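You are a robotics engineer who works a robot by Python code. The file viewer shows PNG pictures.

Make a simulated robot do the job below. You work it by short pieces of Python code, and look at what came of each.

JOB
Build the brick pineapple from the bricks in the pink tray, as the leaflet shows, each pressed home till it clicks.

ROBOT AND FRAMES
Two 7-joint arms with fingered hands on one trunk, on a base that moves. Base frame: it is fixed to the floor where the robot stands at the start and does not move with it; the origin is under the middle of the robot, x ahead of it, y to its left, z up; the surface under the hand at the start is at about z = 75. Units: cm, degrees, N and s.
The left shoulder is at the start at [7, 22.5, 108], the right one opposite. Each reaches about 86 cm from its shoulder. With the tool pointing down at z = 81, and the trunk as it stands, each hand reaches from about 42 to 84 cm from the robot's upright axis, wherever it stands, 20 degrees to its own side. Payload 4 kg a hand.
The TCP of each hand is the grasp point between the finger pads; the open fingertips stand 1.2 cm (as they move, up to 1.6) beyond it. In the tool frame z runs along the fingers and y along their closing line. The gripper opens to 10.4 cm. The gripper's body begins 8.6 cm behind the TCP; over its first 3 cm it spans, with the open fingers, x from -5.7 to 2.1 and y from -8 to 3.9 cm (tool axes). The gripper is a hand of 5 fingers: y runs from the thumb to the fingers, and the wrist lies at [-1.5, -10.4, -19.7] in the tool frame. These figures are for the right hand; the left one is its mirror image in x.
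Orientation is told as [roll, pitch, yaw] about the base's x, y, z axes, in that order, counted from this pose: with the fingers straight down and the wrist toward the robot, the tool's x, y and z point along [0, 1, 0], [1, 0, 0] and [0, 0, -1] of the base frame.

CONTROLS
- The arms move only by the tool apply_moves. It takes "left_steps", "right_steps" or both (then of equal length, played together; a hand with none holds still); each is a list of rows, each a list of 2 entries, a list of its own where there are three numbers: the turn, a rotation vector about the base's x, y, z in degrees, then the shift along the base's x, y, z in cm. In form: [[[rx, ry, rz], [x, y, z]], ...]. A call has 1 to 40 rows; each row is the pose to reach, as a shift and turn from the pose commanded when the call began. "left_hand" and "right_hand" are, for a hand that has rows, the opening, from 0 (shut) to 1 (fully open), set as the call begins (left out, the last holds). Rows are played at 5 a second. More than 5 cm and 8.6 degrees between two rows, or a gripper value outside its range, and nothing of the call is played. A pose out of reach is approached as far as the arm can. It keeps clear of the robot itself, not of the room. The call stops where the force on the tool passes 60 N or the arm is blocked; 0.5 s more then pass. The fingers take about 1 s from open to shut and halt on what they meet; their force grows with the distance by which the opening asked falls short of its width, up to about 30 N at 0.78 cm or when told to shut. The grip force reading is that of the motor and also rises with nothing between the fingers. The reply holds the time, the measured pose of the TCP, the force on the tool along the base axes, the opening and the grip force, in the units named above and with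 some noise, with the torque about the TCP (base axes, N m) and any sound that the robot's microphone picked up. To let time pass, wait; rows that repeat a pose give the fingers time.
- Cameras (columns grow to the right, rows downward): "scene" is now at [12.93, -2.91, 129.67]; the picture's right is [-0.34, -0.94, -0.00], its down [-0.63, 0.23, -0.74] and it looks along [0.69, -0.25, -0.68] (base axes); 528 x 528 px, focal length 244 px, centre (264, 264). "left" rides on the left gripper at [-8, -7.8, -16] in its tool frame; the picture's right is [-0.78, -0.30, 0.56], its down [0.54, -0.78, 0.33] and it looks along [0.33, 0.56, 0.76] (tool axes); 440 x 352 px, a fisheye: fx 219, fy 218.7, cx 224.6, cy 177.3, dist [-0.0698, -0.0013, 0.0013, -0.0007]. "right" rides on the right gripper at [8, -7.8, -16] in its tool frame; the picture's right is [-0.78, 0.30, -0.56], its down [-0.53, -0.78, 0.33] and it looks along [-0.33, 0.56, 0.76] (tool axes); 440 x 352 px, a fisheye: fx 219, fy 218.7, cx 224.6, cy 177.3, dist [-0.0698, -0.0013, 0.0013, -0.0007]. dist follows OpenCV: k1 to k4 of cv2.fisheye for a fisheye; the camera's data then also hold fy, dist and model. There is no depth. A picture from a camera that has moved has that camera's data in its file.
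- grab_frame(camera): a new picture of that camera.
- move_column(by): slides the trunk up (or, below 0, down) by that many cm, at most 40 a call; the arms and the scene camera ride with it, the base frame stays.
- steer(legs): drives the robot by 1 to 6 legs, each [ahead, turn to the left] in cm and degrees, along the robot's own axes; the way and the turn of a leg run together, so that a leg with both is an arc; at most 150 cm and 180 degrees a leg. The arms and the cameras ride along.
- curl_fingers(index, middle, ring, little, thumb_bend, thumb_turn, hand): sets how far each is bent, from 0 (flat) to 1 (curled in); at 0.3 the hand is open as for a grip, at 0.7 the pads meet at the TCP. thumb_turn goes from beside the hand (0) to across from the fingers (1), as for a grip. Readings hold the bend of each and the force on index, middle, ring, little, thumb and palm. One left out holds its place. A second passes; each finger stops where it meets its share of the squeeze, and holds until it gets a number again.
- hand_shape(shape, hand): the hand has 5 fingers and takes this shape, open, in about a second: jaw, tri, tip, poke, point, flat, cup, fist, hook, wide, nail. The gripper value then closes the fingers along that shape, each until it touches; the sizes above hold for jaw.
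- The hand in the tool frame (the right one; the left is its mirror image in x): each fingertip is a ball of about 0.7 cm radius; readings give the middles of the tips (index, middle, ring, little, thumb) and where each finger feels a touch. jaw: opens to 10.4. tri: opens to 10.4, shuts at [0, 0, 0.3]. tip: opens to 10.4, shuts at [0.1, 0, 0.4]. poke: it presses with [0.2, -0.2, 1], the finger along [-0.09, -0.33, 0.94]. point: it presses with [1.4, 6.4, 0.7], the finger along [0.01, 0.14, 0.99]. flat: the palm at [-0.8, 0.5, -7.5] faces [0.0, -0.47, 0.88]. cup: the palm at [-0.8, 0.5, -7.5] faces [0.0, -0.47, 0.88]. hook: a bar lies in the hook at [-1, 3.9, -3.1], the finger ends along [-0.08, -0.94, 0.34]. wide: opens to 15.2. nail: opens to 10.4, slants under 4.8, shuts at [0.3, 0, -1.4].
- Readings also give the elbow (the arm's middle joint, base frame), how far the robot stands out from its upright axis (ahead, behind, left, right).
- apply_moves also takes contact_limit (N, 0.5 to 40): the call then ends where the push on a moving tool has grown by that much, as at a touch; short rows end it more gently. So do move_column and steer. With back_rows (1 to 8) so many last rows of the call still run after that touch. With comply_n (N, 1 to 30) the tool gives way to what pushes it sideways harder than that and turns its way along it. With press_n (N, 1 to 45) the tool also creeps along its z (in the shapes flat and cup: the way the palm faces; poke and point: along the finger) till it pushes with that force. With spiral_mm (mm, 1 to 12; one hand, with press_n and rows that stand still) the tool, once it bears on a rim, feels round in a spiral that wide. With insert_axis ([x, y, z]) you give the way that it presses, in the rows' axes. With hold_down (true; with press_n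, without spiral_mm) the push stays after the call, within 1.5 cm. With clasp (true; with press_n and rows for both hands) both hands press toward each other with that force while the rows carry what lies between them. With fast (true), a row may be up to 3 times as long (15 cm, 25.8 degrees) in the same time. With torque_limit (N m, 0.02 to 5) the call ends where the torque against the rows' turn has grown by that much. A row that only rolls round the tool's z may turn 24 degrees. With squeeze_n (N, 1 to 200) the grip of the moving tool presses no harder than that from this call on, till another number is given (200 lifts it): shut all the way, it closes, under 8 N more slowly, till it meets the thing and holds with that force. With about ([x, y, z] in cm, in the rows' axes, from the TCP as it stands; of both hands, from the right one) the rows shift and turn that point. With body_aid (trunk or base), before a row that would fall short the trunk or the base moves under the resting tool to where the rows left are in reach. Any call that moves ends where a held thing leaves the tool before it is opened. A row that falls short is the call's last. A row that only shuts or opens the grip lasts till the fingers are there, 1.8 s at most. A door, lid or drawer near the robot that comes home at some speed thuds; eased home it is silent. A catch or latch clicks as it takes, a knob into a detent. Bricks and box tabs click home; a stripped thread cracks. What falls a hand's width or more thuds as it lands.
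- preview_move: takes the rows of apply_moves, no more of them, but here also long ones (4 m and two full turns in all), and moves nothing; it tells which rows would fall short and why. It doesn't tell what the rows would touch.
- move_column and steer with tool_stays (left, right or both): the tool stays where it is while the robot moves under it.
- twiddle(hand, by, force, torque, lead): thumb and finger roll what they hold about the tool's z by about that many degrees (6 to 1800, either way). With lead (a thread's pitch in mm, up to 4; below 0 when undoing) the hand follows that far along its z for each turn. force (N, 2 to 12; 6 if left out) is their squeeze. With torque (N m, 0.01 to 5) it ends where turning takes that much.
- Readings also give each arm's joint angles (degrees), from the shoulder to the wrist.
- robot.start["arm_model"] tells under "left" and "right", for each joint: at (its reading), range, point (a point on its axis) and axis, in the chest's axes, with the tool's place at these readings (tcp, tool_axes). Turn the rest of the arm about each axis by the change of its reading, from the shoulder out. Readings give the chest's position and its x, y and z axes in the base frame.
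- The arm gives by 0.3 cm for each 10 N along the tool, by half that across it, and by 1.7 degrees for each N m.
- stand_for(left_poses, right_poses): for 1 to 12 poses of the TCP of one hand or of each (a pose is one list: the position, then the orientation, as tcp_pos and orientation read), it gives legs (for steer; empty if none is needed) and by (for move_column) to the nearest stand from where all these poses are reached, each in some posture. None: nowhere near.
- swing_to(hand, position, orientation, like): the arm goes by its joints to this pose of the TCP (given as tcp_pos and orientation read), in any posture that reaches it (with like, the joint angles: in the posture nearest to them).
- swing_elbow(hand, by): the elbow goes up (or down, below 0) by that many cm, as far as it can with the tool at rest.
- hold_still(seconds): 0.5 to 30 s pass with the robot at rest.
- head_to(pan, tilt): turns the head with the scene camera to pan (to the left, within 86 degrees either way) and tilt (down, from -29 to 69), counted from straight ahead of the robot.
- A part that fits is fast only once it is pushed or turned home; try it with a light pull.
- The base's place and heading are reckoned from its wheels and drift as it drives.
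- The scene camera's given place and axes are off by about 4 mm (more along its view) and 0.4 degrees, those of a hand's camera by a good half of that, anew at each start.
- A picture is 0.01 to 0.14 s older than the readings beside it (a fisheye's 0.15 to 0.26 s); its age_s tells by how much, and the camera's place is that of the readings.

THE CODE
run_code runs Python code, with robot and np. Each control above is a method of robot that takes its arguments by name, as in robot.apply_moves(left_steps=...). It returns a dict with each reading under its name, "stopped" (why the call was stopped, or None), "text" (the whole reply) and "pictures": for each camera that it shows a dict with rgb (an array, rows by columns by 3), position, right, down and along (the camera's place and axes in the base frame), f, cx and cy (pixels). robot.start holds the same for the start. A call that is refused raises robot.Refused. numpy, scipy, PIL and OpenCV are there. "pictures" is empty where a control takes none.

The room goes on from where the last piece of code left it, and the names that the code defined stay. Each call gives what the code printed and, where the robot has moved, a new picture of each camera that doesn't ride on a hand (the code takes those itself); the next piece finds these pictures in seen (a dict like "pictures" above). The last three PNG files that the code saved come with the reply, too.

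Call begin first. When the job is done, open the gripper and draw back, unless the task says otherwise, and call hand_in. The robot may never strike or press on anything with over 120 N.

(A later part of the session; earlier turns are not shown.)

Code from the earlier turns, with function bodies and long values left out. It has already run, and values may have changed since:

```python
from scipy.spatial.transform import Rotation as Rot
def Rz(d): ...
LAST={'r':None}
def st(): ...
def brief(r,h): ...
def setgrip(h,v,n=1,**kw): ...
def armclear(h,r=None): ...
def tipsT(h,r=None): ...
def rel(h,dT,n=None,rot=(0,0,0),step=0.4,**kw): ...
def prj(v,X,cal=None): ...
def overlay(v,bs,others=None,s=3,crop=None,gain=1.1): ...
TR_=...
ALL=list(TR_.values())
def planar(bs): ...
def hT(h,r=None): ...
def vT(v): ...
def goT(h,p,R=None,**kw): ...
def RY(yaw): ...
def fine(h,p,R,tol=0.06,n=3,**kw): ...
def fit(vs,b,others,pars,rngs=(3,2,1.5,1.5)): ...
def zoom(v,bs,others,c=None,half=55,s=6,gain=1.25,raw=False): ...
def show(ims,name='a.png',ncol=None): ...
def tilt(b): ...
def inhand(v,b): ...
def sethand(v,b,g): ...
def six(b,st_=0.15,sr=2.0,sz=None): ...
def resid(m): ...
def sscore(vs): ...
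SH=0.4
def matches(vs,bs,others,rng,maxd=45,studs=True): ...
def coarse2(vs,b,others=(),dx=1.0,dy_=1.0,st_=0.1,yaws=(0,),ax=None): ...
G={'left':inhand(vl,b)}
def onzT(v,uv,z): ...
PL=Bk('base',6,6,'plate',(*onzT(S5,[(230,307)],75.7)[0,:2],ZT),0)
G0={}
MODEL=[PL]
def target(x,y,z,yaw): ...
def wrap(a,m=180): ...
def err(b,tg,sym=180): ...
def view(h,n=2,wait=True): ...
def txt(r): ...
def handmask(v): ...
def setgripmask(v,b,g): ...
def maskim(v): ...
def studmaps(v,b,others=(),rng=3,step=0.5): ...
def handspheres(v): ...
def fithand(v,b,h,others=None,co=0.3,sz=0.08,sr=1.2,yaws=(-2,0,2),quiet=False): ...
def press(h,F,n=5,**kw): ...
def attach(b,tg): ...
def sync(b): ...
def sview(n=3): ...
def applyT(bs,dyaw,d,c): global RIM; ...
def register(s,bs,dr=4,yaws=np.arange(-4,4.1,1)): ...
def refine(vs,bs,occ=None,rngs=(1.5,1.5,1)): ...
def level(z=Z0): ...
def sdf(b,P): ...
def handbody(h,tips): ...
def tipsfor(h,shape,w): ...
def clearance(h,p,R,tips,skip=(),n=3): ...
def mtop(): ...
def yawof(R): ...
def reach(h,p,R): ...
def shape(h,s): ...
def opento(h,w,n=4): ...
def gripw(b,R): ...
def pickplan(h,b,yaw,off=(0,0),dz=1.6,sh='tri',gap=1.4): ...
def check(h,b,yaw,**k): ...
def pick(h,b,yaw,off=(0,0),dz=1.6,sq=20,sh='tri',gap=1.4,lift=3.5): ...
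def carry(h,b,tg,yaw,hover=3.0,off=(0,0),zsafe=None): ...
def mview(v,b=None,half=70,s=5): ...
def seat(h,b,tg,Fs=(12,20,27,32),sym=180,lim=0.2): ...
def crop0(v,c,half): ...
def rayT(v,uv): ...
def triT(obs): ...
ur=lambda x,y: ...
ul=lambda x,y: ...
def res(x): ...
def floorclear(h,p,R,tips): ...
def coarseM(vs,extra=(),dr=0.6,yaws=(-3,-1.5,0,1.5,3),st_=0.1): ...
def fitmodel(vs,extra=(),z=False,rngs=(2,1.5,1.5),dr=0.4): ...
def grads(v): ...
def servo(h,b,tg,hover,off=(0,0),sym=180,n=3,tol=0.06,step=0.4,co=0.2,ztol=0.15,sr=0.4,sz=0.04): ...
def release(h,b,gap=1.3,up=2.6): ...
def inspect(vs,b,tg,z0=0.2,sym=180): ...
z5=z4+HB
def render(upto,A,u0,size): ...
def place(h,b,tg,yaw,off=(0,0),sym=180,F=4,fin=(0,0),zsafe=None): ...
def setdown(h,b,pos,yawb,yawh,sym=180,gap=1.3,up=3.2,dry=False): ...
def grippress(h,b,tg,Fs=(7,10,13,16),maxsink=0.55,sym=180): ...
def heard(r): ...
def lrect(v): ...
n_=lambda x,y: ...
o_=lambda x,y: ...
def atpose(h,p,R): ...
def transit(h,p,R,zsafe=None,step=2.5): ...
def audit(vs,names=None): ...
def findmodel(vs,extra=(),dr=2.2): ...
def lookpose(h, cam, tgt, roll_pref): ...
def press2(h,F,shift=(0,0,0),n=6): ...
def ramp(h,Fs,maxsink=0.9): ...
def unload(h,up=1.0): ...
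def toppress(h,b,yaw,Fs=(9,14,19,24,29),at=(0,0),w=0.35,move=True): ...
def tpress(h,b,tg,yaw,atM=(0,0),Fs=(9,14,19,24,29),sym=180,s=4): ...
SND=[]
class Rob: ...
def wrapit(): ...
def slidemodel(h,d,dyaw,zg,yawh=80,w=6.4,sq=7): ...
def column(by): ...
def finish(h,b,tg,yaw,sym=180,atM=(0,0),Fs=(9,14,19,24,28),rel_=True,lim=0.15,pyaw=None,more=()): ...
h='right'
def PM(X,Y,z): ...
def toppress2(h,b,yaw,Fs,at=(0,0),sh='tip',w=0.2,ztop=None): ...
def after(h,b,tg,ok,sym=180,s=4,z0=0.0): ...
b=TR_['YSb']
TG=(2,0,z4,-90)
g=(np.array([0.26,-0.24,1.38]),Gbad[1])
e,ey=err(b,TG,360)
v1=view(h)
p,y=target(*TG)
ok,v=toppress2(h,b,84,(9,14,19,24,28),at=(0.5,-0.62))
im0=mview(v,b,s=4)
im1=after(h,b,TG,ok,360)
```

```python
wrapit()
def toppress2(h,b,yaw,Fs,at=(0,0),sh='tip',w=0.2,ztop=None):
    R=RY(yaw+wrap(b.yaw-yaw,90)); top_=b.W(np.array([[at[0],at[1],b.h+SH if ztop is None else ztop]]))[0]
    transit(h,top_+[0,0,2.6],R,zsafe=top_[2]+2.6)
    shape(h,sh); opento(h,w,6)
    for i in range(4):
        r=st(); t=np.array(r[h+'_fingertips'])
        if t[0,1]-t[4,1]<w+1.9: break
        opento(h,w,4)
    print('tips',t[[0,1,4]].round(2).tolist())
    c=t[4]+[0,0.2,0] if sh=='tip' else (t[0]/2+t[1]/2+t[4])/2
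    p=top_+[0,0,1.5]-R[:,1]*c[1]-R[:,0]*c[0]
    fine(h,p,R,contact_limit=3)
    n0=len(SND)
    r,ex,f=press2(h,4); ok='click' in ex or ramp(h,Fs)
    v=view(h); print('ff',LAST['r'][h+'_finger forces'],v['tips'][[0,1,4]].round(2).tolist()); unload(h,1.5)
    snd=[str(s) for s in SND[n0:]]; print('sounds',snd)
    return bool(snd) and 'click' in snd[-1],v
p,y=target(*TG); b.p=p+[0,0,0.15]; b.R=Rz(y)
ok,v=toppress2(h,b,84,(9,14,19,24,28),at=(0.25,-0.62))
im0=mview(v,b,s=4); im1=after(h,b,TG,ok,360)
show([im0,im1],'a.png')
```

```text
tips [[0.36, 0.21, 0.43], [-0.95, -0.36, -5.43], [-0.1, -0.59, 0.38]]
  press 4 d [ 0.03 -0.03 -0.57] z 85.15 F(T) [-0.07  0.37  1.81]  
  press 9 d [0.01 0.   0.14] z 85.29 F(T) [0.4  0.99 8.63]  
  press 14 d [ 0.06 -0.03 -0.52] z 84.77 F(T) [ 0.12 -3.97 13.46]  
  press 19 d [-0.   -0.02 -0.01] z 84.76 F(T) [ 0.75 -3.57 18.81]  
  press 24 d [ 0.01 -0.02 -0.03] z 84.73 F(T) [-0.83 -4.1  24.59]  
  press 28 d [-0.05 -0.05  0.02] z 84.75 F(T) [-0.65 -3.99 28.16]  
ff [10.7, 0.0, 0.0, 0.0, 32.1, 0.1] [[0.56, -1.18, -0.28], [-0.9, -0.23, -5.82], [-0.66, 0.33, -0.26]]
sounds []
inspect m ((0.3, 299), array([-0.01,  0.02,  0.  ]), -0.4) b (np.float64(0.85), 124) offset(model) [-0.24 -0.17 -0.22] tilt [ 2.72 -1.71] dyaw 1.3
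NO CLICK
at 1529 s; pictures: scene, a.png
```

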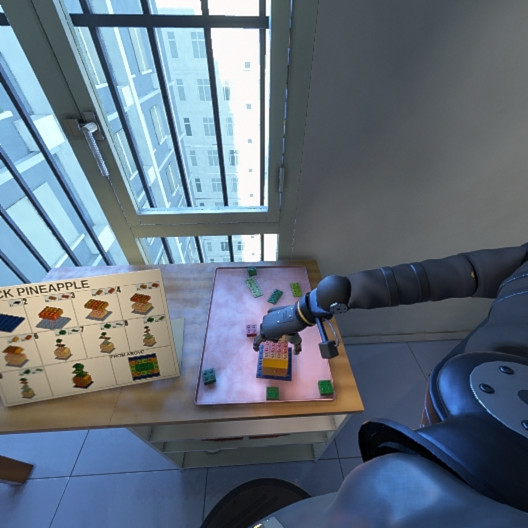

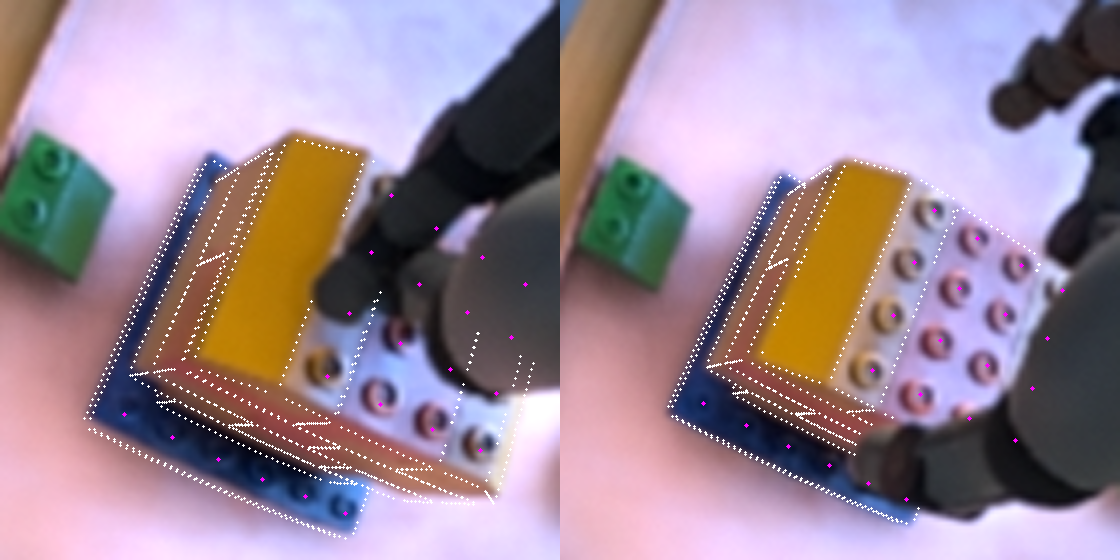

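```python
wrapit()
FD=np.array([-0.09,-0.33,0.94]); FD/=np.linalg.norm(FD)
def pokeR(yaw,k=1.0):
    R=RY(yaw); f=R@FD; ax=np.cross(f,[0,0,-1]); ang=np.arcsin(np.linalg.norm(ax))
    return Rot.from_rotvec(ax/np.linalg.norm(ax)*ang*k).as_matrix()@R
p,y=target(*TG); b.p=p+[0,0,0.12]; b.R=Rz(y)
v0=view(h); im00=zoom(v0,[b],[b],c=b.p,half=45,s=7,raw=True)
shape(h,'poke'); r=st(); t=np.array(r[h+'_fingertips']); print(t)
R=pokeR(84); top_=b.W(np.array([[0.0,-0.2,b.h]]))[0]
p=top_+[0,0,0.7+0.9]-R@t[0]
print(p,reach(h,p,R),clearance(h,p,R,t,[b],3))
transit(h,p+[0,0,1.5],R,zsafe=p[2]+1.5); fine(h,p,R,contact_limit=3)
v=view(h); print(fitmodel([v],[b]+ALL),tipsT(h)[0],top_); armclear(h)
show([im00,mview(v,b,half=45,s=7)],'a.png')
```

```text
[[ 0.24  0.02  0.3 ]
 [-0.85 -0.35 -4.64]
 [-2.44 -0.86 -5.46]
 [-3.66 -0.81 -6.22]
 [ 0.56 -0.24 -4.12]]
[ 68.45 -20.72  85.76] every row is in reach [(1.32, 'O4c'), (2.64, 'O3a'), (2.64, 'Y3a')]
((0.33, 506), array([0.02, 0.01, 0.  ]), 0.04) [ 68.13 -20.49  85.43] [ 68.2  -20.58  83.91]
right elbow [ 61.21 -61.49 117.82] wrist [ 69.78 -37.1  100.68] forearm-leaf 45.2 cam-leaf 43.0 hand-leaf 26.9 q [56.7, 85.0, -98.5, 123.3, 138.4, -11.2, -77.5]
at 1536 s; pictures: scene, a.png
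```

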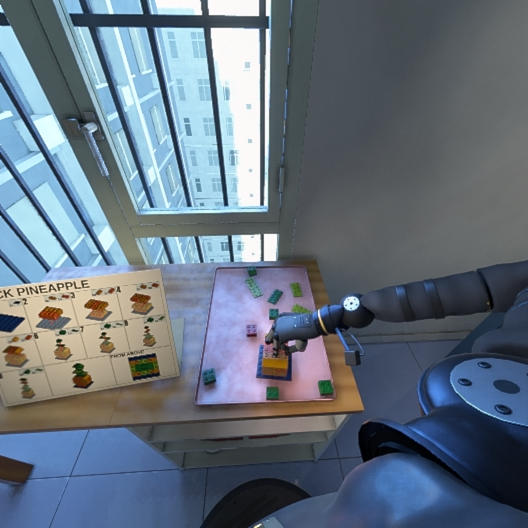

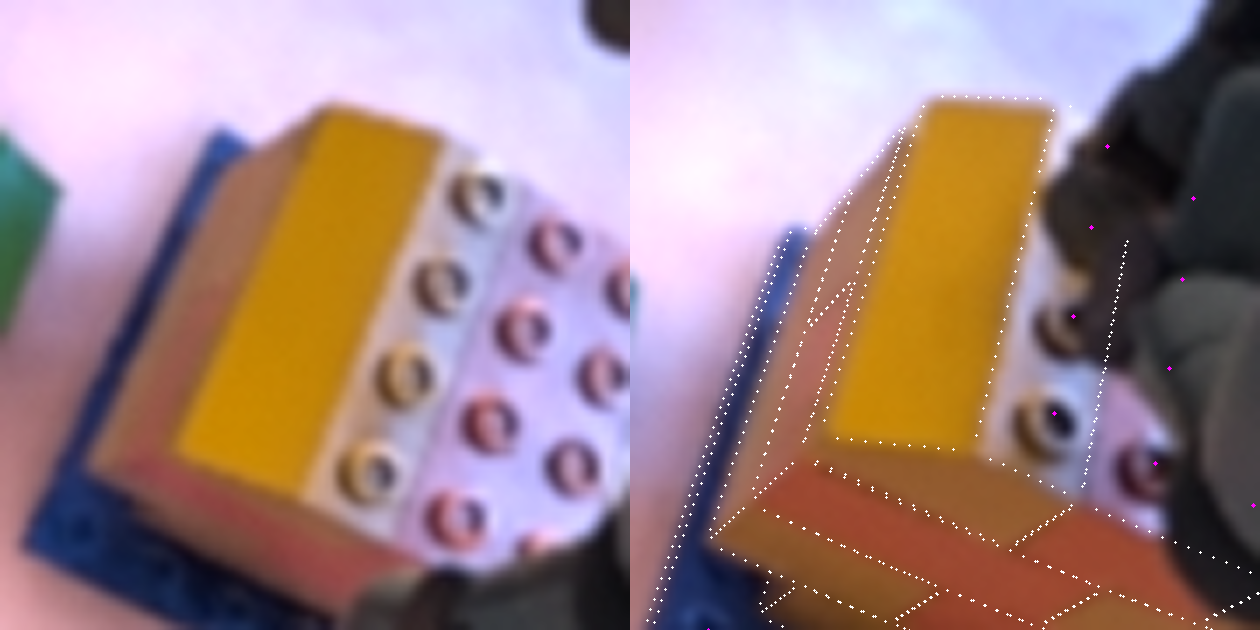

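```python
wrapit()
n0=len(SND)
r,ex,f=press2(h,4); print(tipsT(h)[0]); ok='click' in ex or ramp(h,(9,14,19,24,28))
v=view(h); print('ff',LAST['r'][h+'_finger forces'],v['tips'][0],tipsT(h)[0]); print(fitmodel([v],[b]+ALL),b.W(np.array([[0.0,0,b.h]]))[0])
im0=mview(v,b,half=45,s=7)
unload(h,1.5); print(SND[n0:])
v=view(h); 
show([im0,zoom(v,[b],[b],c=b.p,half=45,s=7,raw=True)],'a.png')
```

```text
press 4 d [ 0.01  0.04 -0.74] z 84.94 F(T) [ 0.32 -0.06  1.34]  
[ 68.16 -20.6   84.63]
  press 9 d [-0.   -0.15  0.1 ] z 85.04 F(T) [ 0.42 -1.09  9.68]  
  press 14 d [-0.    0.01 -0.02] z 85.02 F(T) [ 0.09 -2.35 13.78]  
  press 19 d [-0.03 -0.06  0.01] z 85.03 F(T) [ 0.38 -2.25 18.72]  
  press 24 d [ 0.02 -0.02 -0.09] z 84.94 F(T) [ 0.49 -2.33 23.77]  
  press 28 d [0.   0.   0.04] z 84.98 F(T) [-0.53 -1.74 27.88]  
ff [27.8, 0.0, 0.0, 0.0, 0.1, 0.0] [0.23 0.13 0.21] [ 68.17 -20.57  84.76]
((0.39, 475), array([-0.13, -0.14,  0.  ]), -0.15) [ 68.   -20.55  83.91]
[]
at 1550 s; pictures: scene, a.png
```

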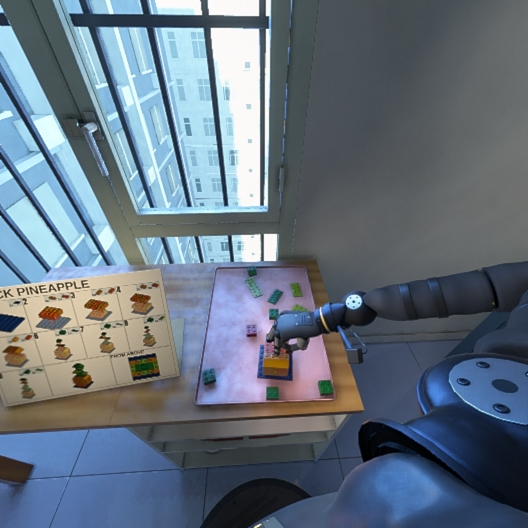

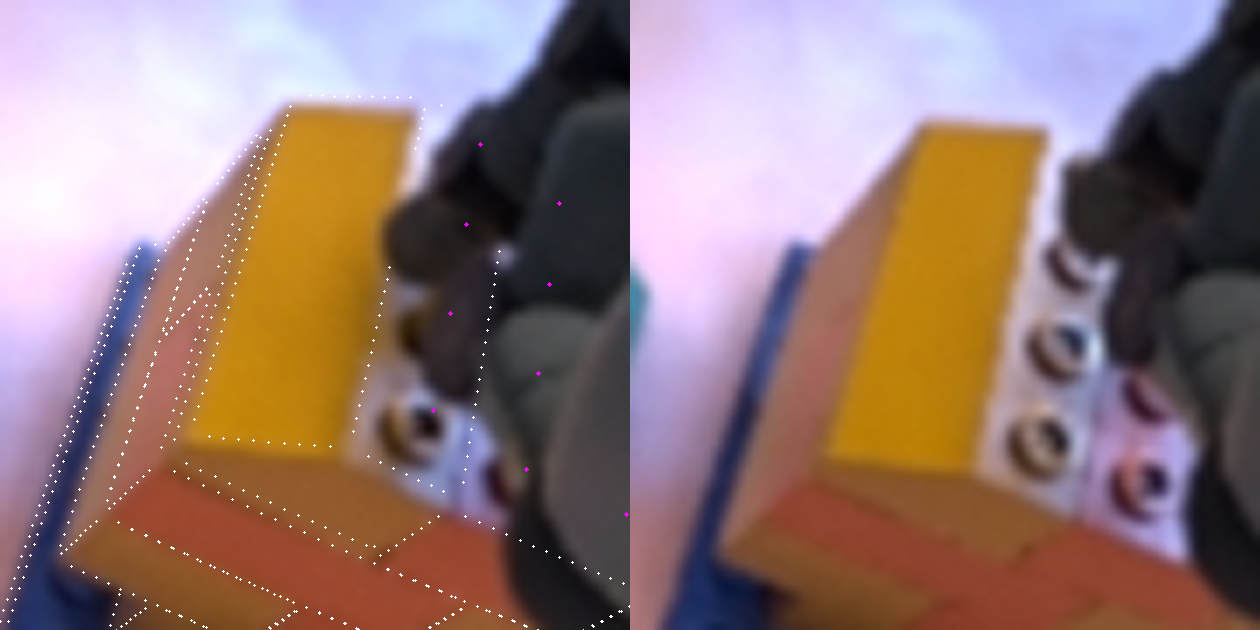

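```python
wrapit()
def pokepress(h,b,yaw,at,Fs,ztop=None,lift=1.5):
    shape(h,'poke'); r=st(); t=np.array(r[h+'_fingertips']); R=pokeR(yaw)
    tip=np.array([0.24,0.05,0.3])
    top_=b.W(np.array([[at[0],at[1],b.h+SH if ztop is None else ztop]]))[0]
    p=top_+[0,0,0.7+0.45]-R@tip
    p0,R0=hT(h)
    if np.linalg.norm(p0[:2]-p[:2])>0.5 or np.degrees(Rot.from_matrix(R0@R.T).magnitude())>3: transit(h,p+[0,0,1.0],R,zsafe=max(p[2]+1.0,min(p0[2],p[2]+3)))
    fine(h,p,R,contact_limit=3)
    n0=len(SND)
    r,ex,f=press2(h,4); ok='click' in ex or ramp(h,Fs)
    print('tip(local)',(tipsT(h)[0]-b.p)@b.R,'ff',LAST['r'][h+'_finger forces'][0])
    unload(h,lift); snd=SND[n0:]; print('sounds',snd)
    return bool(snd) and snd[-1][2]=='click'
v=view(h); print(fitmodel([v],[b]+ALL)); p,y=target(*TG); b.p=p; b.R=Rz(y)
ok=pokepress(h,b,84,(0.1,-0.15),(12,20,27,32,37))
v=view(h); print(fitmodel([v],[b]+ALL)); p,y=target(*TG); b.p=p; b.R=Rz(y)
show([mview(v,b,half=45,s=7),zoom(v,[b],[b],c=b.p,half=45,s=7,raw=True)],'a.png')
```

```text
((0.35, 509), array([ 0.18, -0.13,  0.  ]), 0.97)
  press 4 d [-0.04  0.14 -0.84] z 84.69 F(T) [-0.03 -0.97  1.59]  
  press 12 d [-0.12 -0.14 -0.13] z 84.56 F(T) [-1.65 -2.15 10.12]  
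  press 20 d [ 0.05 -0.08 -0.04] z 84.52 F(T) [-0.82 -3.77 18.52]  
   >> heard click at 1558.6 in apply_moves
  press 27 d [-0.03  0.01 -0.01] z 84.51 F(T) [-0.85 -3.15 25.86] heard: click 
tip(local) [ 0.06 -0.23  2.47] ff 28.5
sounds [(1558.6, 'apply_moves', 'click')]
((0.32, 469), array([ 0.11, -0.07,  0.  ]), 0.91)
at 1564 s; pictures: scene, a.png
```

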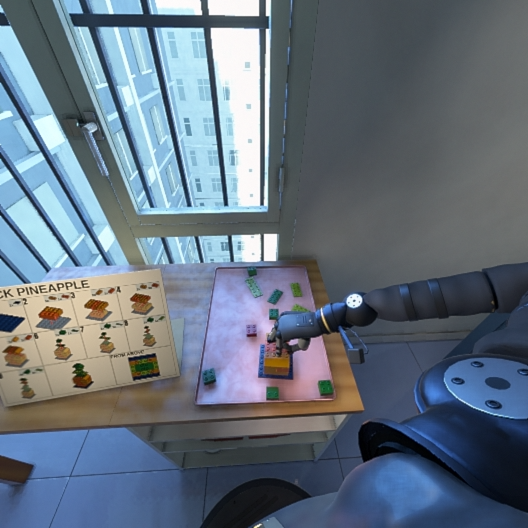

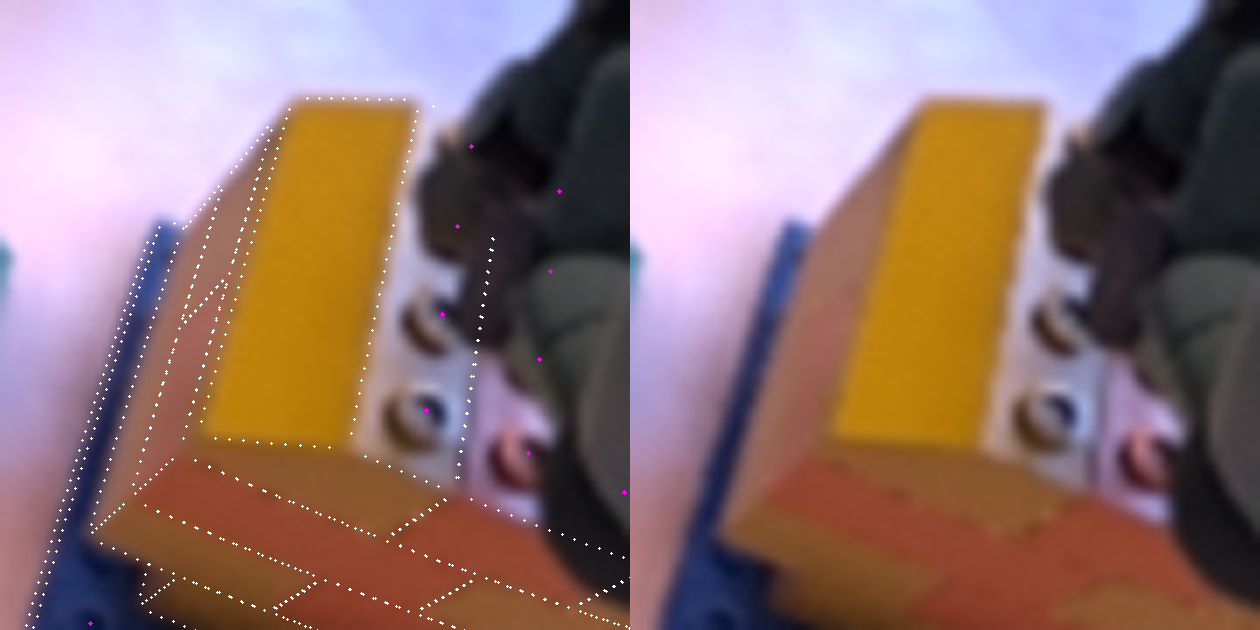

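```python
wrapit()
attach(b,TG)
rel(h,[0,0,3.5],step=0.8)
p0,R0=hT(h); goT(h,p0+[4,0,1],RY(75),quiet=True,step=1.5,astep=6)
shape(h,'tri'); opento(h,4.6)
b=TR_['GP']; TG=(0,0,z5,0)
print(b.p,b.yaw,b.h)
check(h,b,59,dz=1.1); check(h,b,-31,dz=1.1)
yaw,R,w,p=pickplan(h,b,59,(0,0),1.1,'tri',1.2)
transit(h,p+[0,0,3.6],R); print(opento(h,w+1.2))
v=view(h); p0=b.p.copy(); s=fit([v],b,ALL+MODEL,planar([b])); print('look',s,b.p-p0,round(b.yaw,1)); print(v['tips'])
show([zoom(v,[b],ALL,half=70,s=5),zoom(v,[b],ALL,half=70,s=5,raw=True)],'a.png')
```

```text
[ 95.04 -22.71  75.47] -31.270212943503747 0.64
GP right 59 w 3.2 [(0.43, 'L6'), (3.37, 'L4b'), (3.62, 'L4a')] every row is in reach
GP right -31 w 6.4 [(1.31, 'G2b'), (2.16, 'L4b'), (4.47, 'L4a')] every row is in reach
4.39
look (np.float64(0.21), 78) [-0.07  0.08  0.  ] -31.1
[[ 0.85  2.9   0.45]
 [-0.89  2.89  0.43]
 [-2.43 -0.76 -5.53]
 [-3.59 -0.84 -6.07]
 [-0.03 -2.99  0.29]]
at 1576 s; pictures: scene, a.png
```

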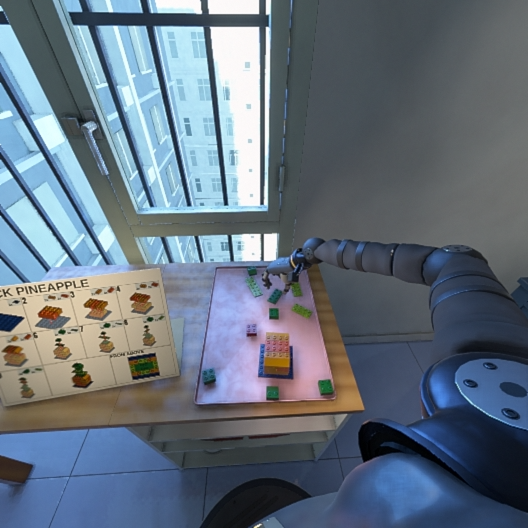

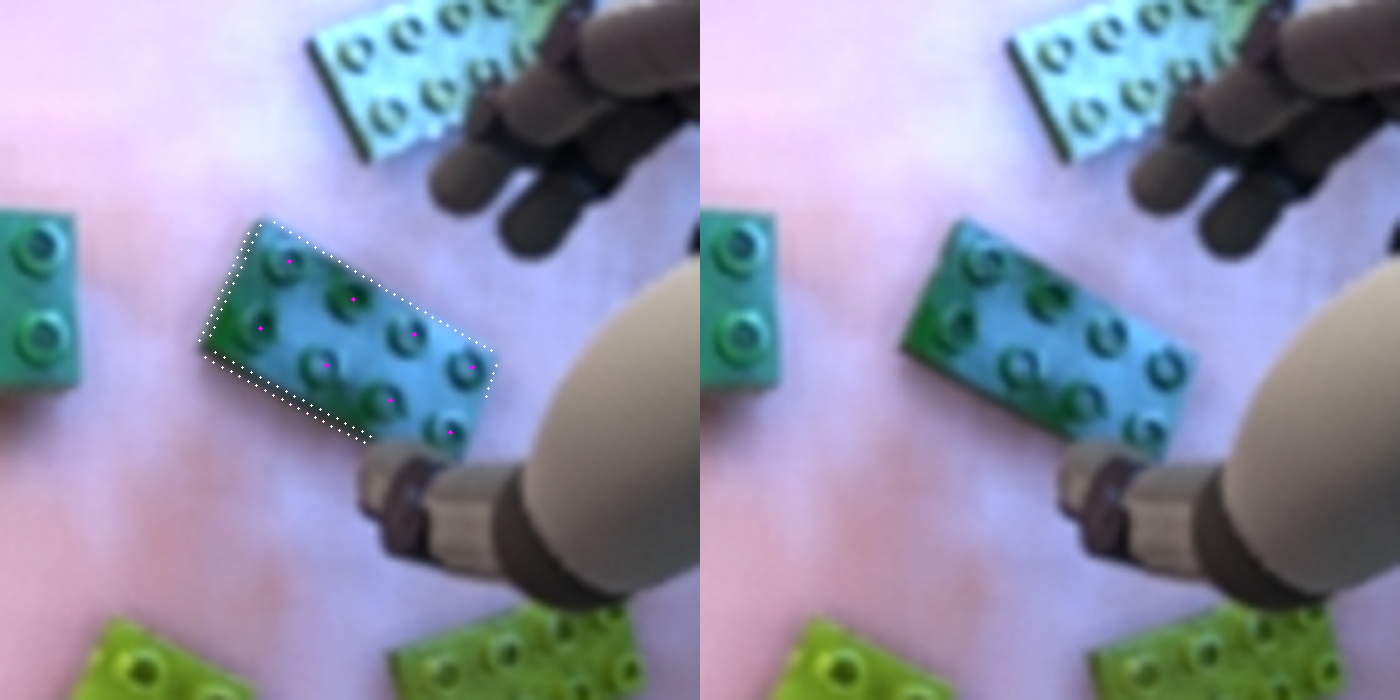

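```python
wrapit()
yaw,R,w,p=pickplan(h,b,59,(0,0),1.1,'tri',1.2)
Rt=R@Rot.from_rotvec([-1.5,0,0],degrees=True).as_matrix()
print('thumb dz',(Rt@np.array([0,-3,0]))[2])
pv,Rv=vT(v); rv=Rot.from_matrix(Rt@Rv.T).as_rotvec(degrees=True); d=p-pv
r=rel(h,[d[0],d[1],-1.2],rot=rv,n=3); r=rel(h,[0,0,d[2]+1.2+0.3],step=0.35,contact_limit=3); brief(r,h)
r,ex=press(h,2,5); print(tipsT(h)[[0,1,4]],r[h+'_finger forces'])
v1=view(h); im0=zoom(v1,[b],[b],s=5)
r=setgrip(h,(w-2.0)/10.4,8,squeeze_n=6,press_n=1.5); print(tipsT(h)[[0,1,4]],r[h+'_finger forces'],r[h+'_width'],r[h+'_contact_force'])
v1=view(h); im1=zoom(v1,[b],[b],s=5)
r=rel(h,[0,0,1.6],step=0.4); print(r[h+'_finger forces'],r[h+'_width'],r['stopped'])
v2=view(h)
show([im0,im1,zoom(v2,[b],[b],s=5)],'a.png')
```

```text
thumb dz -0.07853084492361945
right T [ 95.11 -22.64  76.93] o [0.3, -1.6, 39.4] F [0.3, 0.3, 0.1] w 4.4 stop None {}
press 2 d [-0.05  0.02 -0.26] z 76.67 F [0.15, 0.06, 0.81] [-1.0, -0.5, 2.0] o [0.2, -1.6, 39.4] []
[[ 95.84 -19.69  76.3 ]
 [ 97.33 -20.61  76.32]
 [ 93.54 -25.18  76.3 ]] [0.0, 0.0, 0.0, 0.0, 1.7, 0.1]
[[ 95.11 -20.79  76.79]
 [ 96.54 -21.66  76.82]
 [ 94.13 -24.11  76.83]] [1.2, 1.6, 0.0, 0.1, 4.9, 0.0] 2.21 [-0.3, 0.2, 2.6]
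[0.0, 0.1, 0.0, 0.0, 0.0, 0.0] 1.61 stopped in row 4 (right hand): the held thing left the tool; the commanded pose is now the measured one
at 1585 s; pictures: scene, a.png
```

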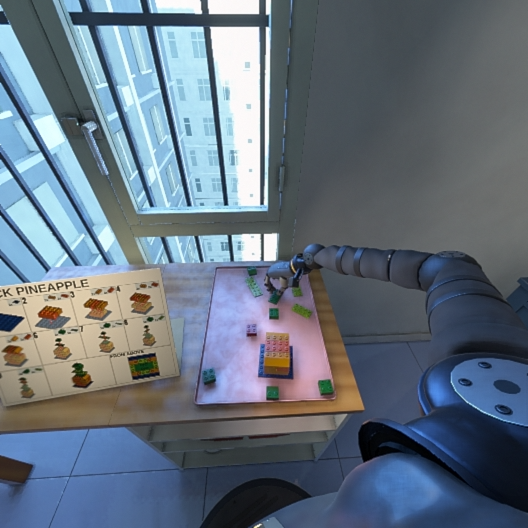

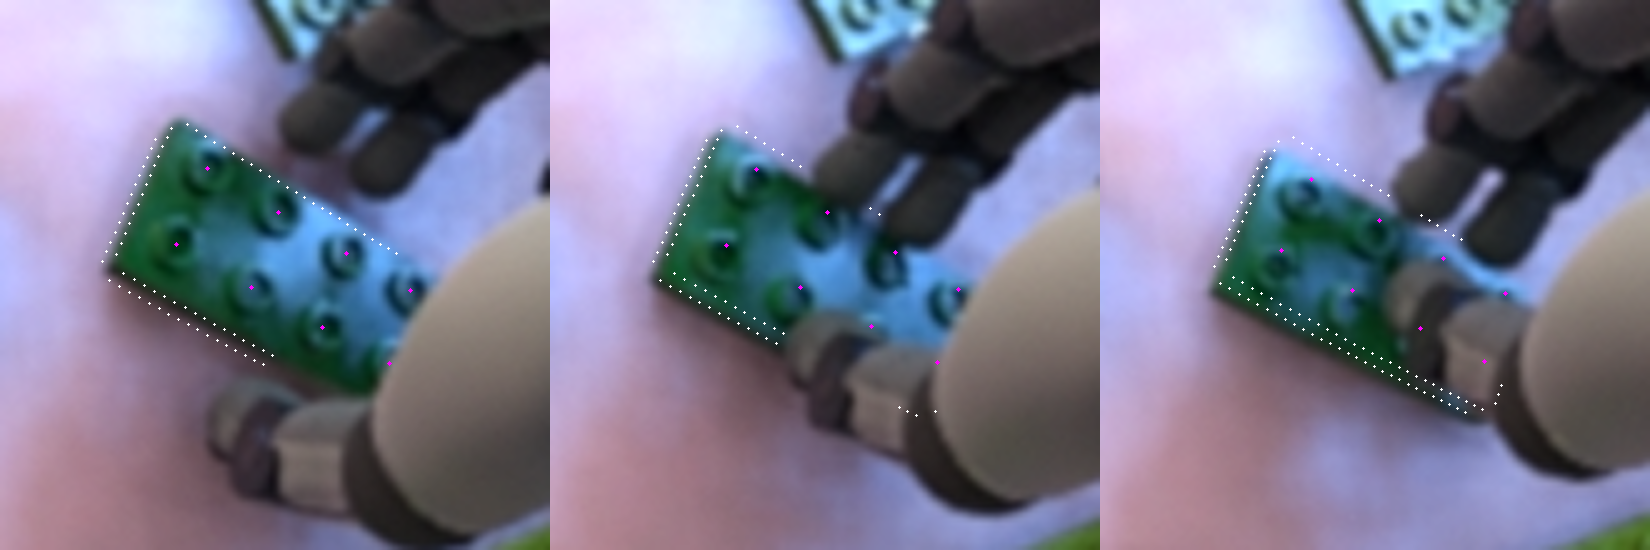

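```python
wrapit()
rel(h,[0,0,1.6],step=0.8); print(opento(h,w+1.0,5))
v=view(h); coarse2([v],b,ALL,0.5,0.5,0.1,yaws=(-3,0,3)); s=fit([v],b,ALL+MODEL,planar([b])); print('look',s,b.p,round(b.yaw,1))
yaw,R,w,p=pickplan(h,b,59,(0,0),1.1,'tri',1.2)
Rt=R@Rot.from_rotvec([-1.2,0,0],degrees=True).as_matrix()
pv,Rv=vT(v); rv=Rot.from_matrix(Rt@Rv.T).as_rotvec(degrees=True); d=p-pv
r=rel(h,[d[0],d[1],-1.2],rot=rv,n=3); r=rel(h,[0,0,d[2]+1.2+0.3],step=0.35,contact_limit=3); brief(r,h)
r,ex=press(h,3,7); print(tipsT(h)[[0,1,4]],r[h+'_finger forces'])
r=setgrip(h,(w-0.2)/10.4,8,squeeze_n=4); print(tipsT(h)[[0,1,4]],r[h+'_finger forces'],r[h+'_width'],r[h+'_contact_force'],r.get(h+'_mean force'))
v1=view(h); im0=zoom(v1,[b],[b],s=5)
r=setgrip(h,(w-1.2)/10.4,6,squeeze_n=4); print(tipsT(h)[[0,1,4]],r[h+'_finger forces'],r[h+'_width'],r[h+'_contact_force'],r.get(h+'_mean force'))
v1=view(h); im1=zoom(v1,[b],[b],s=5)
r=rel(h,[0,0,1.2],step=0.3); print(r[h+'_finger forces'],r[h+'_width'],r['stopped'])
v2=view(h)
show([im0,im1,zoom(v2,[b],[b],s=5)],'a.png')
```

```text
4.26
look (np.float64(0.22), 74) [ 94.82 -22.79  75.47] -29.4
right T [ 94.79 -22.9   76.77] o [0.2, -1.2, 41.1] F [-0.5, 0.2, 0.0] w 4.18 stop None {}
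press 3 d [ 0.07  0.01 -0.29] z 76.48 F [-0.62, 0.12, 2.38] [-1.5, -0.5, 3.2] o [0.0, -1.0, 41.0] []
[[ 95.5  -20.04  76.12]
 [ 96.94 -20.82  76.17]
 [ 93.29 -25.41  76.08]] [0.0, 0.0, 0.1, 0.0, 2.8, 0.0]
[[ 95.16 -20.7   76.14]
 [ 96.7  -21.43  76.16]
 [ 93.86 -24.69  76.15]] [0.9, 1.2, 0.0, 0.0, 3.4, 0.1] 2.91 [0.6, -0.9, 3.4] [-0.21, -0.24, 2.39]
[[ 95.19 -20.52  76.14]
 [ 96.58 -21.56  76.17]
 [ 93.94 -24.74  76.17]] [1.4, 2.0, 0.0, 0.0, 2.9, 0.0] 2.84 [0.7, 0.1, 3.6] [0.33, -0.13, 2.49]
[0.1, 0.0, 0.0, 0.1, 0.0, 0.0] 1.99 stopped in row 4 (right hand): the held thing left the tool; the commanded pose is now the measured one
at 1599 s; pictures: scene, a.png
```

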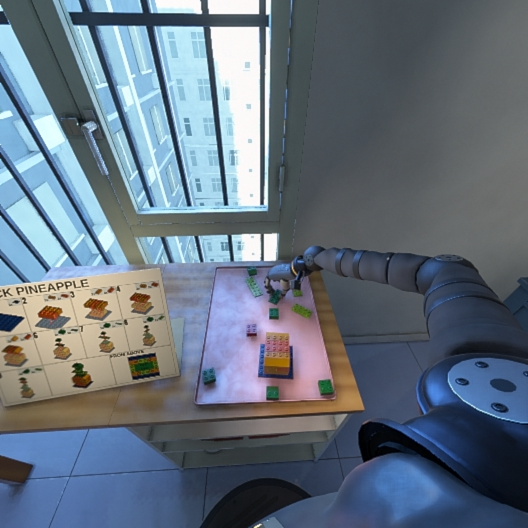

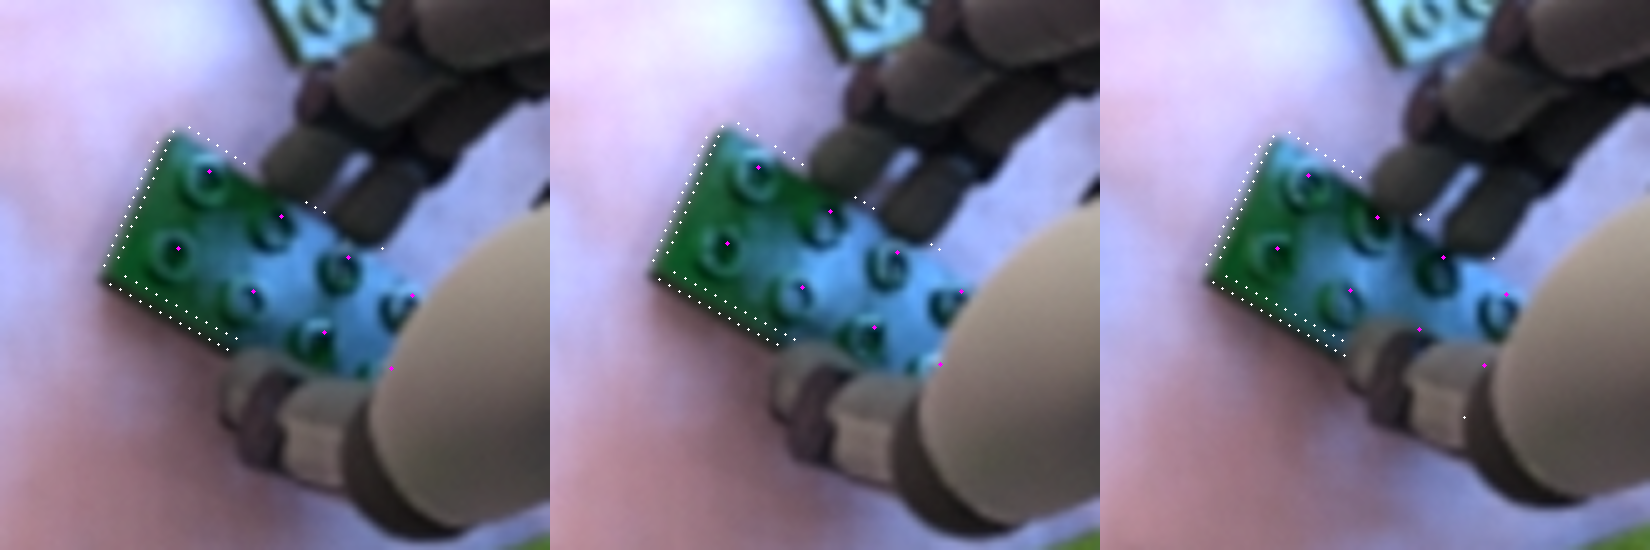

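```python
wrapit()
rel(h,[0,0,2.4],step=0.8)
shape(h,'nail')
for w_ in (4.7,4.2,3.2,2.6,4.2):
    r=setgrip(h,w_/10.4,8); print(w_,r[h+'_width'],np.array(r[h+'_fingertips']).round(2).tolist())
v=view(h); coarse2([v],b,ALL,0.5,0.5,0.1,yaws=(-3,0,3)); s=fit([v],b,ALL+MODEL,planar([b])); print('look',s,b.p,round(b.yaw,1))
s_=sview()
show([zoom(v,[b],ALL,half=80,s=5,raw=True)],'a.png')
```

```text
4.7 4.89 [[0.17, 3.11, -1.41], [-0.96, -0.39, -4.7], [-2.51, -0.65, -5.57], [-3.75, -0.76, -6.24], [0.1, -3.11, -1.4]]
4.2 4.28 [[0.06, 2.79, -1.33], [-0.96, -0.39, -4.7], [-2.51, -0.65, -5.57], [-3.6, -0.79, -6.26], [0.13, -2.82, -1.53]]
3.2 3.25 [[0.23, 2.31, -1.37], [-0.96, -0.39, -4.7], [-2.51, -0.65, -5.57], [-3.75, -0.87, -6.12], [0.2, -2.45, -1.41]]
2.6 2.54 [[0.16, 2.0, -1.29], [-0.96, -0.39, -4.7], [-2.46, -0.65, -5.59], [-3.73, -0.84, -6.24], [0.21, -2.12, -1.57]]
4.2 4.14 [[0.14, 2.73, -1.36], [-0.96, -0.39, -4.7], [-2.46, -0.65, -5.59], [-3.73, -0.84, -6.24], [0.08, -2.87, -1.49]]
look (np.float64(0.17), 84) [ 94.62 -23.07  75.47] -31.4
at 1614 s; pictures: scene, a.png
```

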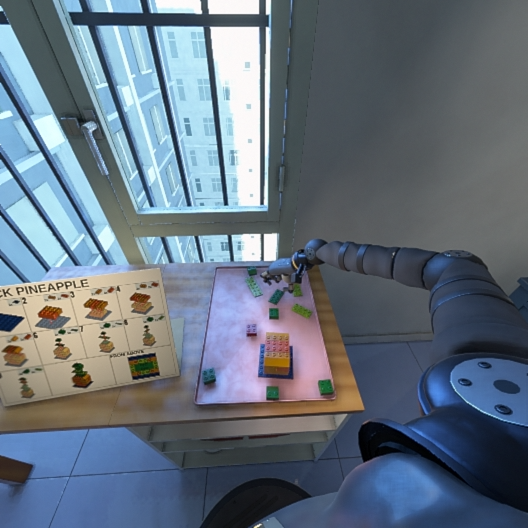

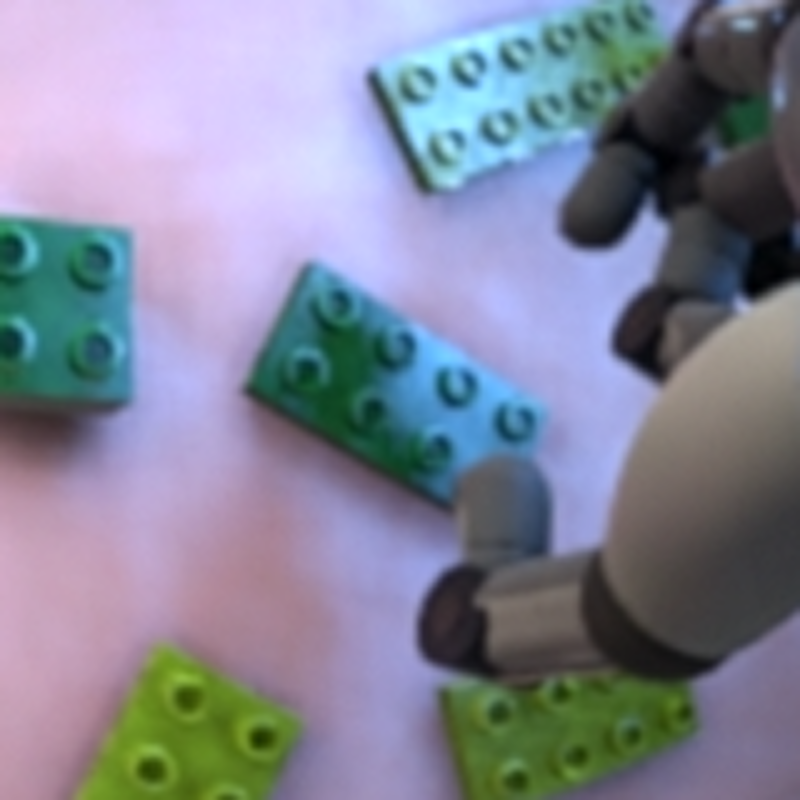

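```python
wrapit()
yaw=59+wrap(b.yaw-59,90); R=RY(yaw); t=v['tips']; mid=(t[0]+t[4])/2; print(mid)
p=b.p+[0,0,1.15]-R@mid
pv,Rv=vT(v); rv=Rot.from_matrix(R@Rv.T).as_rotvec(degrees=True); d=p-pv; print(d)
r=rel(h,[d[0],d[1],-2],rot=rv,n=3); r=rel(h,[0,0,d[2]+2],step=0.35,contact_limit=3); brief(r,h)
r,ex=press(h,3,6); print(tipsT(h)[[0,4]],r[h+'_finger forces'],r.get(h+'_touch'),[k for k in r if 'touch' in k])
v1=view(h); im0=zoom(v1,[b],[b],s=5)
show([im0],'a.png')
```

```text
[ 0.11 -0.07 -1.43]
[ 0.02 -0.08 -4.53]
right T [ 94.78 -23.    75.29] o [0.0, -0.1, 39.1] F [-0.2, 0.9, -0.1] w 4.14 stop None {}
press 3 d [ 0.11 -0.06 -0.51] z 74.78 F [0.29, -0.1, 0.55] [-0.3, 0.6, 2.8] o [0.0, -0.1, 39.1] []
[[ 96.2  -20.66  76.14]
 [ 93.32 -25.46  76.26]] [2.0, 0.0, 0.0, 0.0, 0.5, 0.0] [[0.51, 2.39, -0.68], None, None, None, [-0.28, -2.32, -0.74]] ['right_touch']
at 1619 s; pictures: scene, a.png
```

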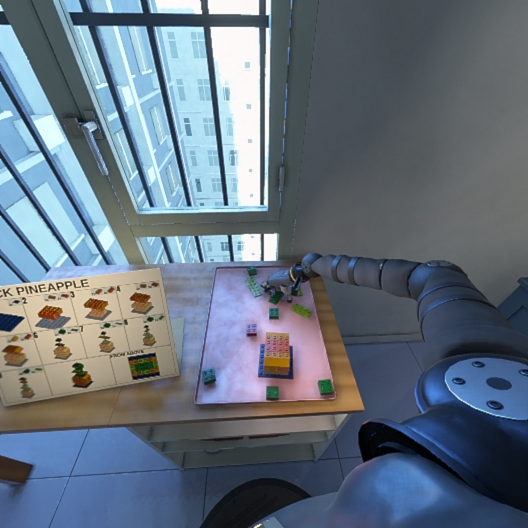

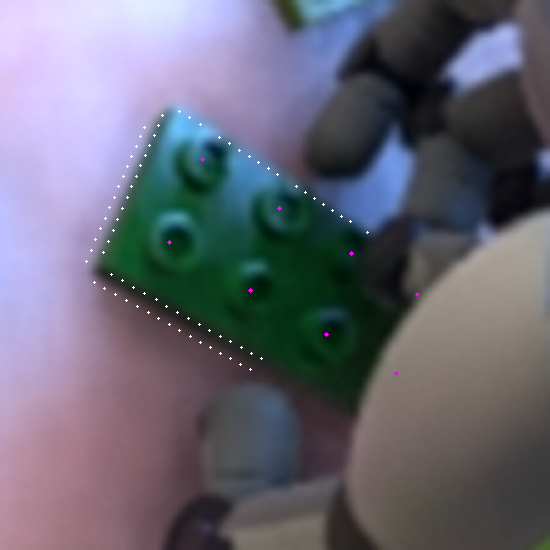

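```python
wrapit()
r=setgrip(h,0,8,squeeze_n=5,press_n=3); print(tipsT(h)[[0,4]],r[h+'_finger forces'],r[h+'_width'],r[h+'_contact_force'],r[h+'_touch'])
v1=view(h); im0=zoom(v1,[b],[b],s=5)
r=rel(h,[0,0,2.4],step=0.8); print(r[h+'_finger forces'],r[h+'_width'],r['stopped'],r[h+'_touch'],r[h+'_fingertips'])
v2=view(h)
show([im0,zoom(v2,[b],[b],s=5,raw=True)],'a.png')
```

```text
[[ 95.75 -21.29  76.19]
 [ 93.62 -24.91  76.24]] [7.8, 0.0, 0.0, 0.0, 6.0, 0.0] 2.67 [0.6, -0.5, 3.0] [[0.16, 1.46, -1.08], None, None, None, [-0.06, -1.71, -0.97]]
[4.9, 0.1, 0.1, 0.0, 4.8, 0.0] 2.64 None [[-0.01, 1.58, -0.95], None, None, None, [0.04, -1.58, -0.92]] [[0.17, 1.97, -1.24], [-0.9, -0.37, -5.7], [-2.56, -0.46, -6.38], [-3.64, -0.62, -6.92], [0.11, -2.2, -1.47]]
at 1623 s; pictures: scene, a.png
```

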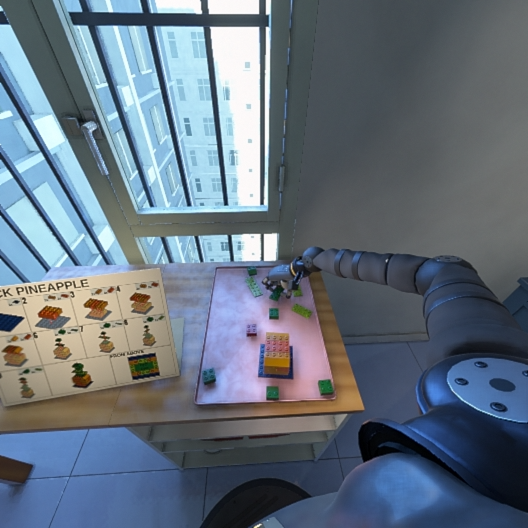

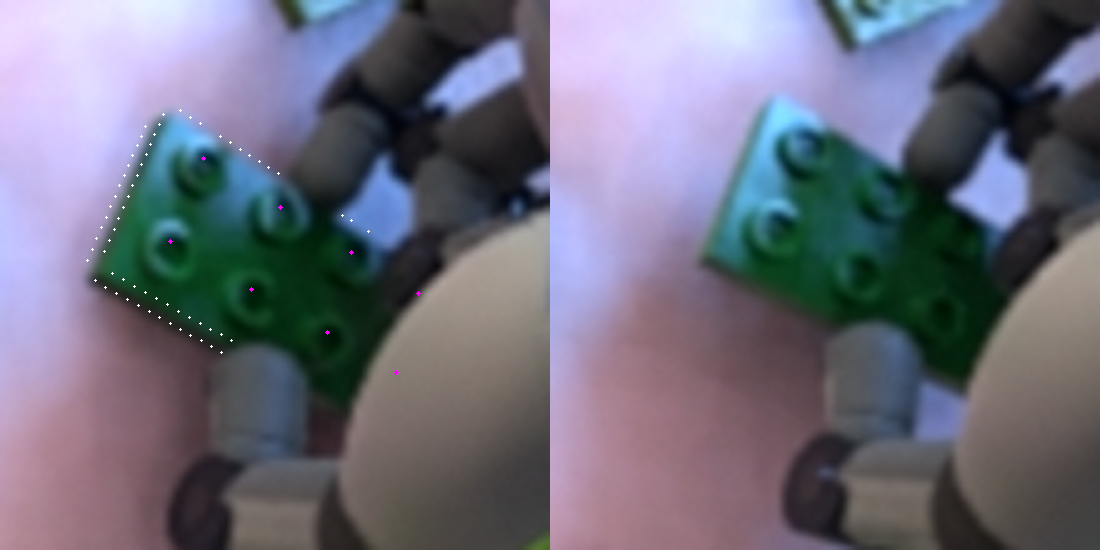

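```python
wrapit()
ALL.remove(b)
g=inhand(v1,b); print(g[0]); G[h]=G0[h]=g
def fithand2(v,b,h,others=None,co=0.3,sz=0.2,sr=6,yaws=(-3,0,3),tl=(0,)):
    g=G[h]; setgripmask(v,b,g); others=others or [b]; best=None
    for t_ in tl:
        sethand(v,b,(g[0],Rot.from_rotvec([0,t_,0],degrees=True).as_matrix()@g[1]))
        if co: coarse2([v],b,others,co,co,0.1,yaws=yaws)
        s=fit([v],b,others,six(b,0.3,sr,sz),(2,1.5,1.5))
        print('  try',t_,s,inhand(v,b)[0],tilt(b)@b.R[:2,:2],round(b.yaw,1))
        if s and (best is None or s[0]<best[0][0]): best=(s,b.p.copy(),b.R.copy())
    b.p,b.R=best[1],best[2]; G[h]=inhand(v,b); return best[0]
v2=view(h,4)
fithand2(v2,b,h,tl=(-8,-4,0,4,8))
show([zoom(v2,[b],[b],s=6)],'a.png')
```

```text
[ 0.18 -0.09 -0.76]
  try -8 (np.float64(0.25), 52) [ 0.11 -0.18 -0.65] [-2.05 -1.87] -31.0
  try -4 (np.float64(0.19), 54) [ 0.11 -0.15 -0.62] [-1.99 -1.73] -30.8
  try 0 (np.float64(0.21), 54) [ 0.11 -0.15 -0.61] [-1.76 -1.24] -30.6
  try 4 (np.float64(0.2), 53) [ 0.12 -0.15 -0.6 ] [-1.59 -0.46] -30.5
  try 8 (np.float64(0.33), 62) [ 0.17 -0.21 -0.67] [-1.4   1.24] -30.1
at 1624 s; pictures: scene, a.png
```

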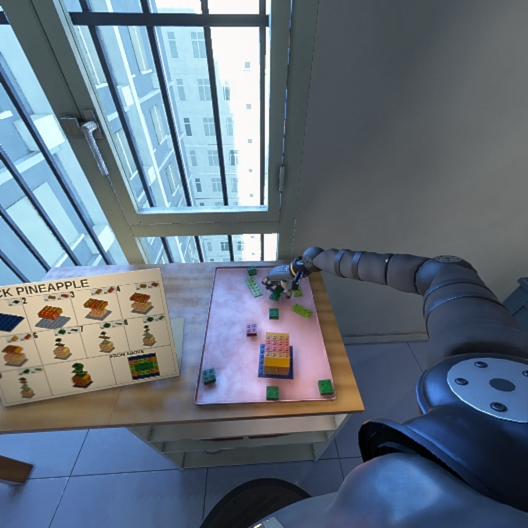

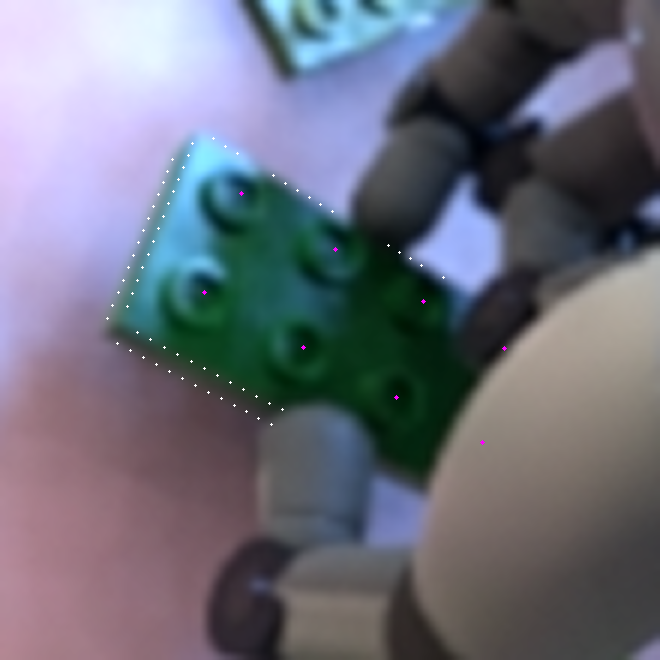

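```python
wrapit()
c=b.W(np.array([[0,0,b.h/2]]))[0]; u=prj(v2,c)[0].astype(int); x0,y0=u[0]-55,u[1]-55
pT,RT_=vT(v2)
from scipy.optimize import least_squares
def toolpt(px,py,x):
    uv=np.array([x0+(px+0.5)/6-0.5,y0+(py+0.5)/6-0.5])
    s=least_squares(lambda q:prj(v2,pT+RT_@np.array([x,q[0],q[1]]))[0]-uv,[0,-2.]); return np.r_[x,s.x].round(2)
print('thumb tip',toolpt(315,460,0.11),'thumb dip',toolpt(310,545,0.11),'knuckle',toolpt(258,600,0.2),'mid',toolpt(400,600,0.2),'idx tip',toolpt(395,205,0.17),'idx dip',toolpt(440,115,0.3),'idx pip',toolpt(520,20,0.5))
show([overlay(v2,[b],[b],s=3)],'a.png')
```

```text
thumb tip [ 0.11 -2.23 -1.49] thumb dip [ 0.11 -3.55 -2.1 ] knuckle [ 0.2  -4.36 -1.44] mid [ 0.2  -4.45 -4.55] idx tip [ 0.17  1.97 -1.44] idx dip [ 0.3   3.3  -2.14] idx pip [ 0.5   4.17 -3.91]
at 1624 s; pictures: a.png
```

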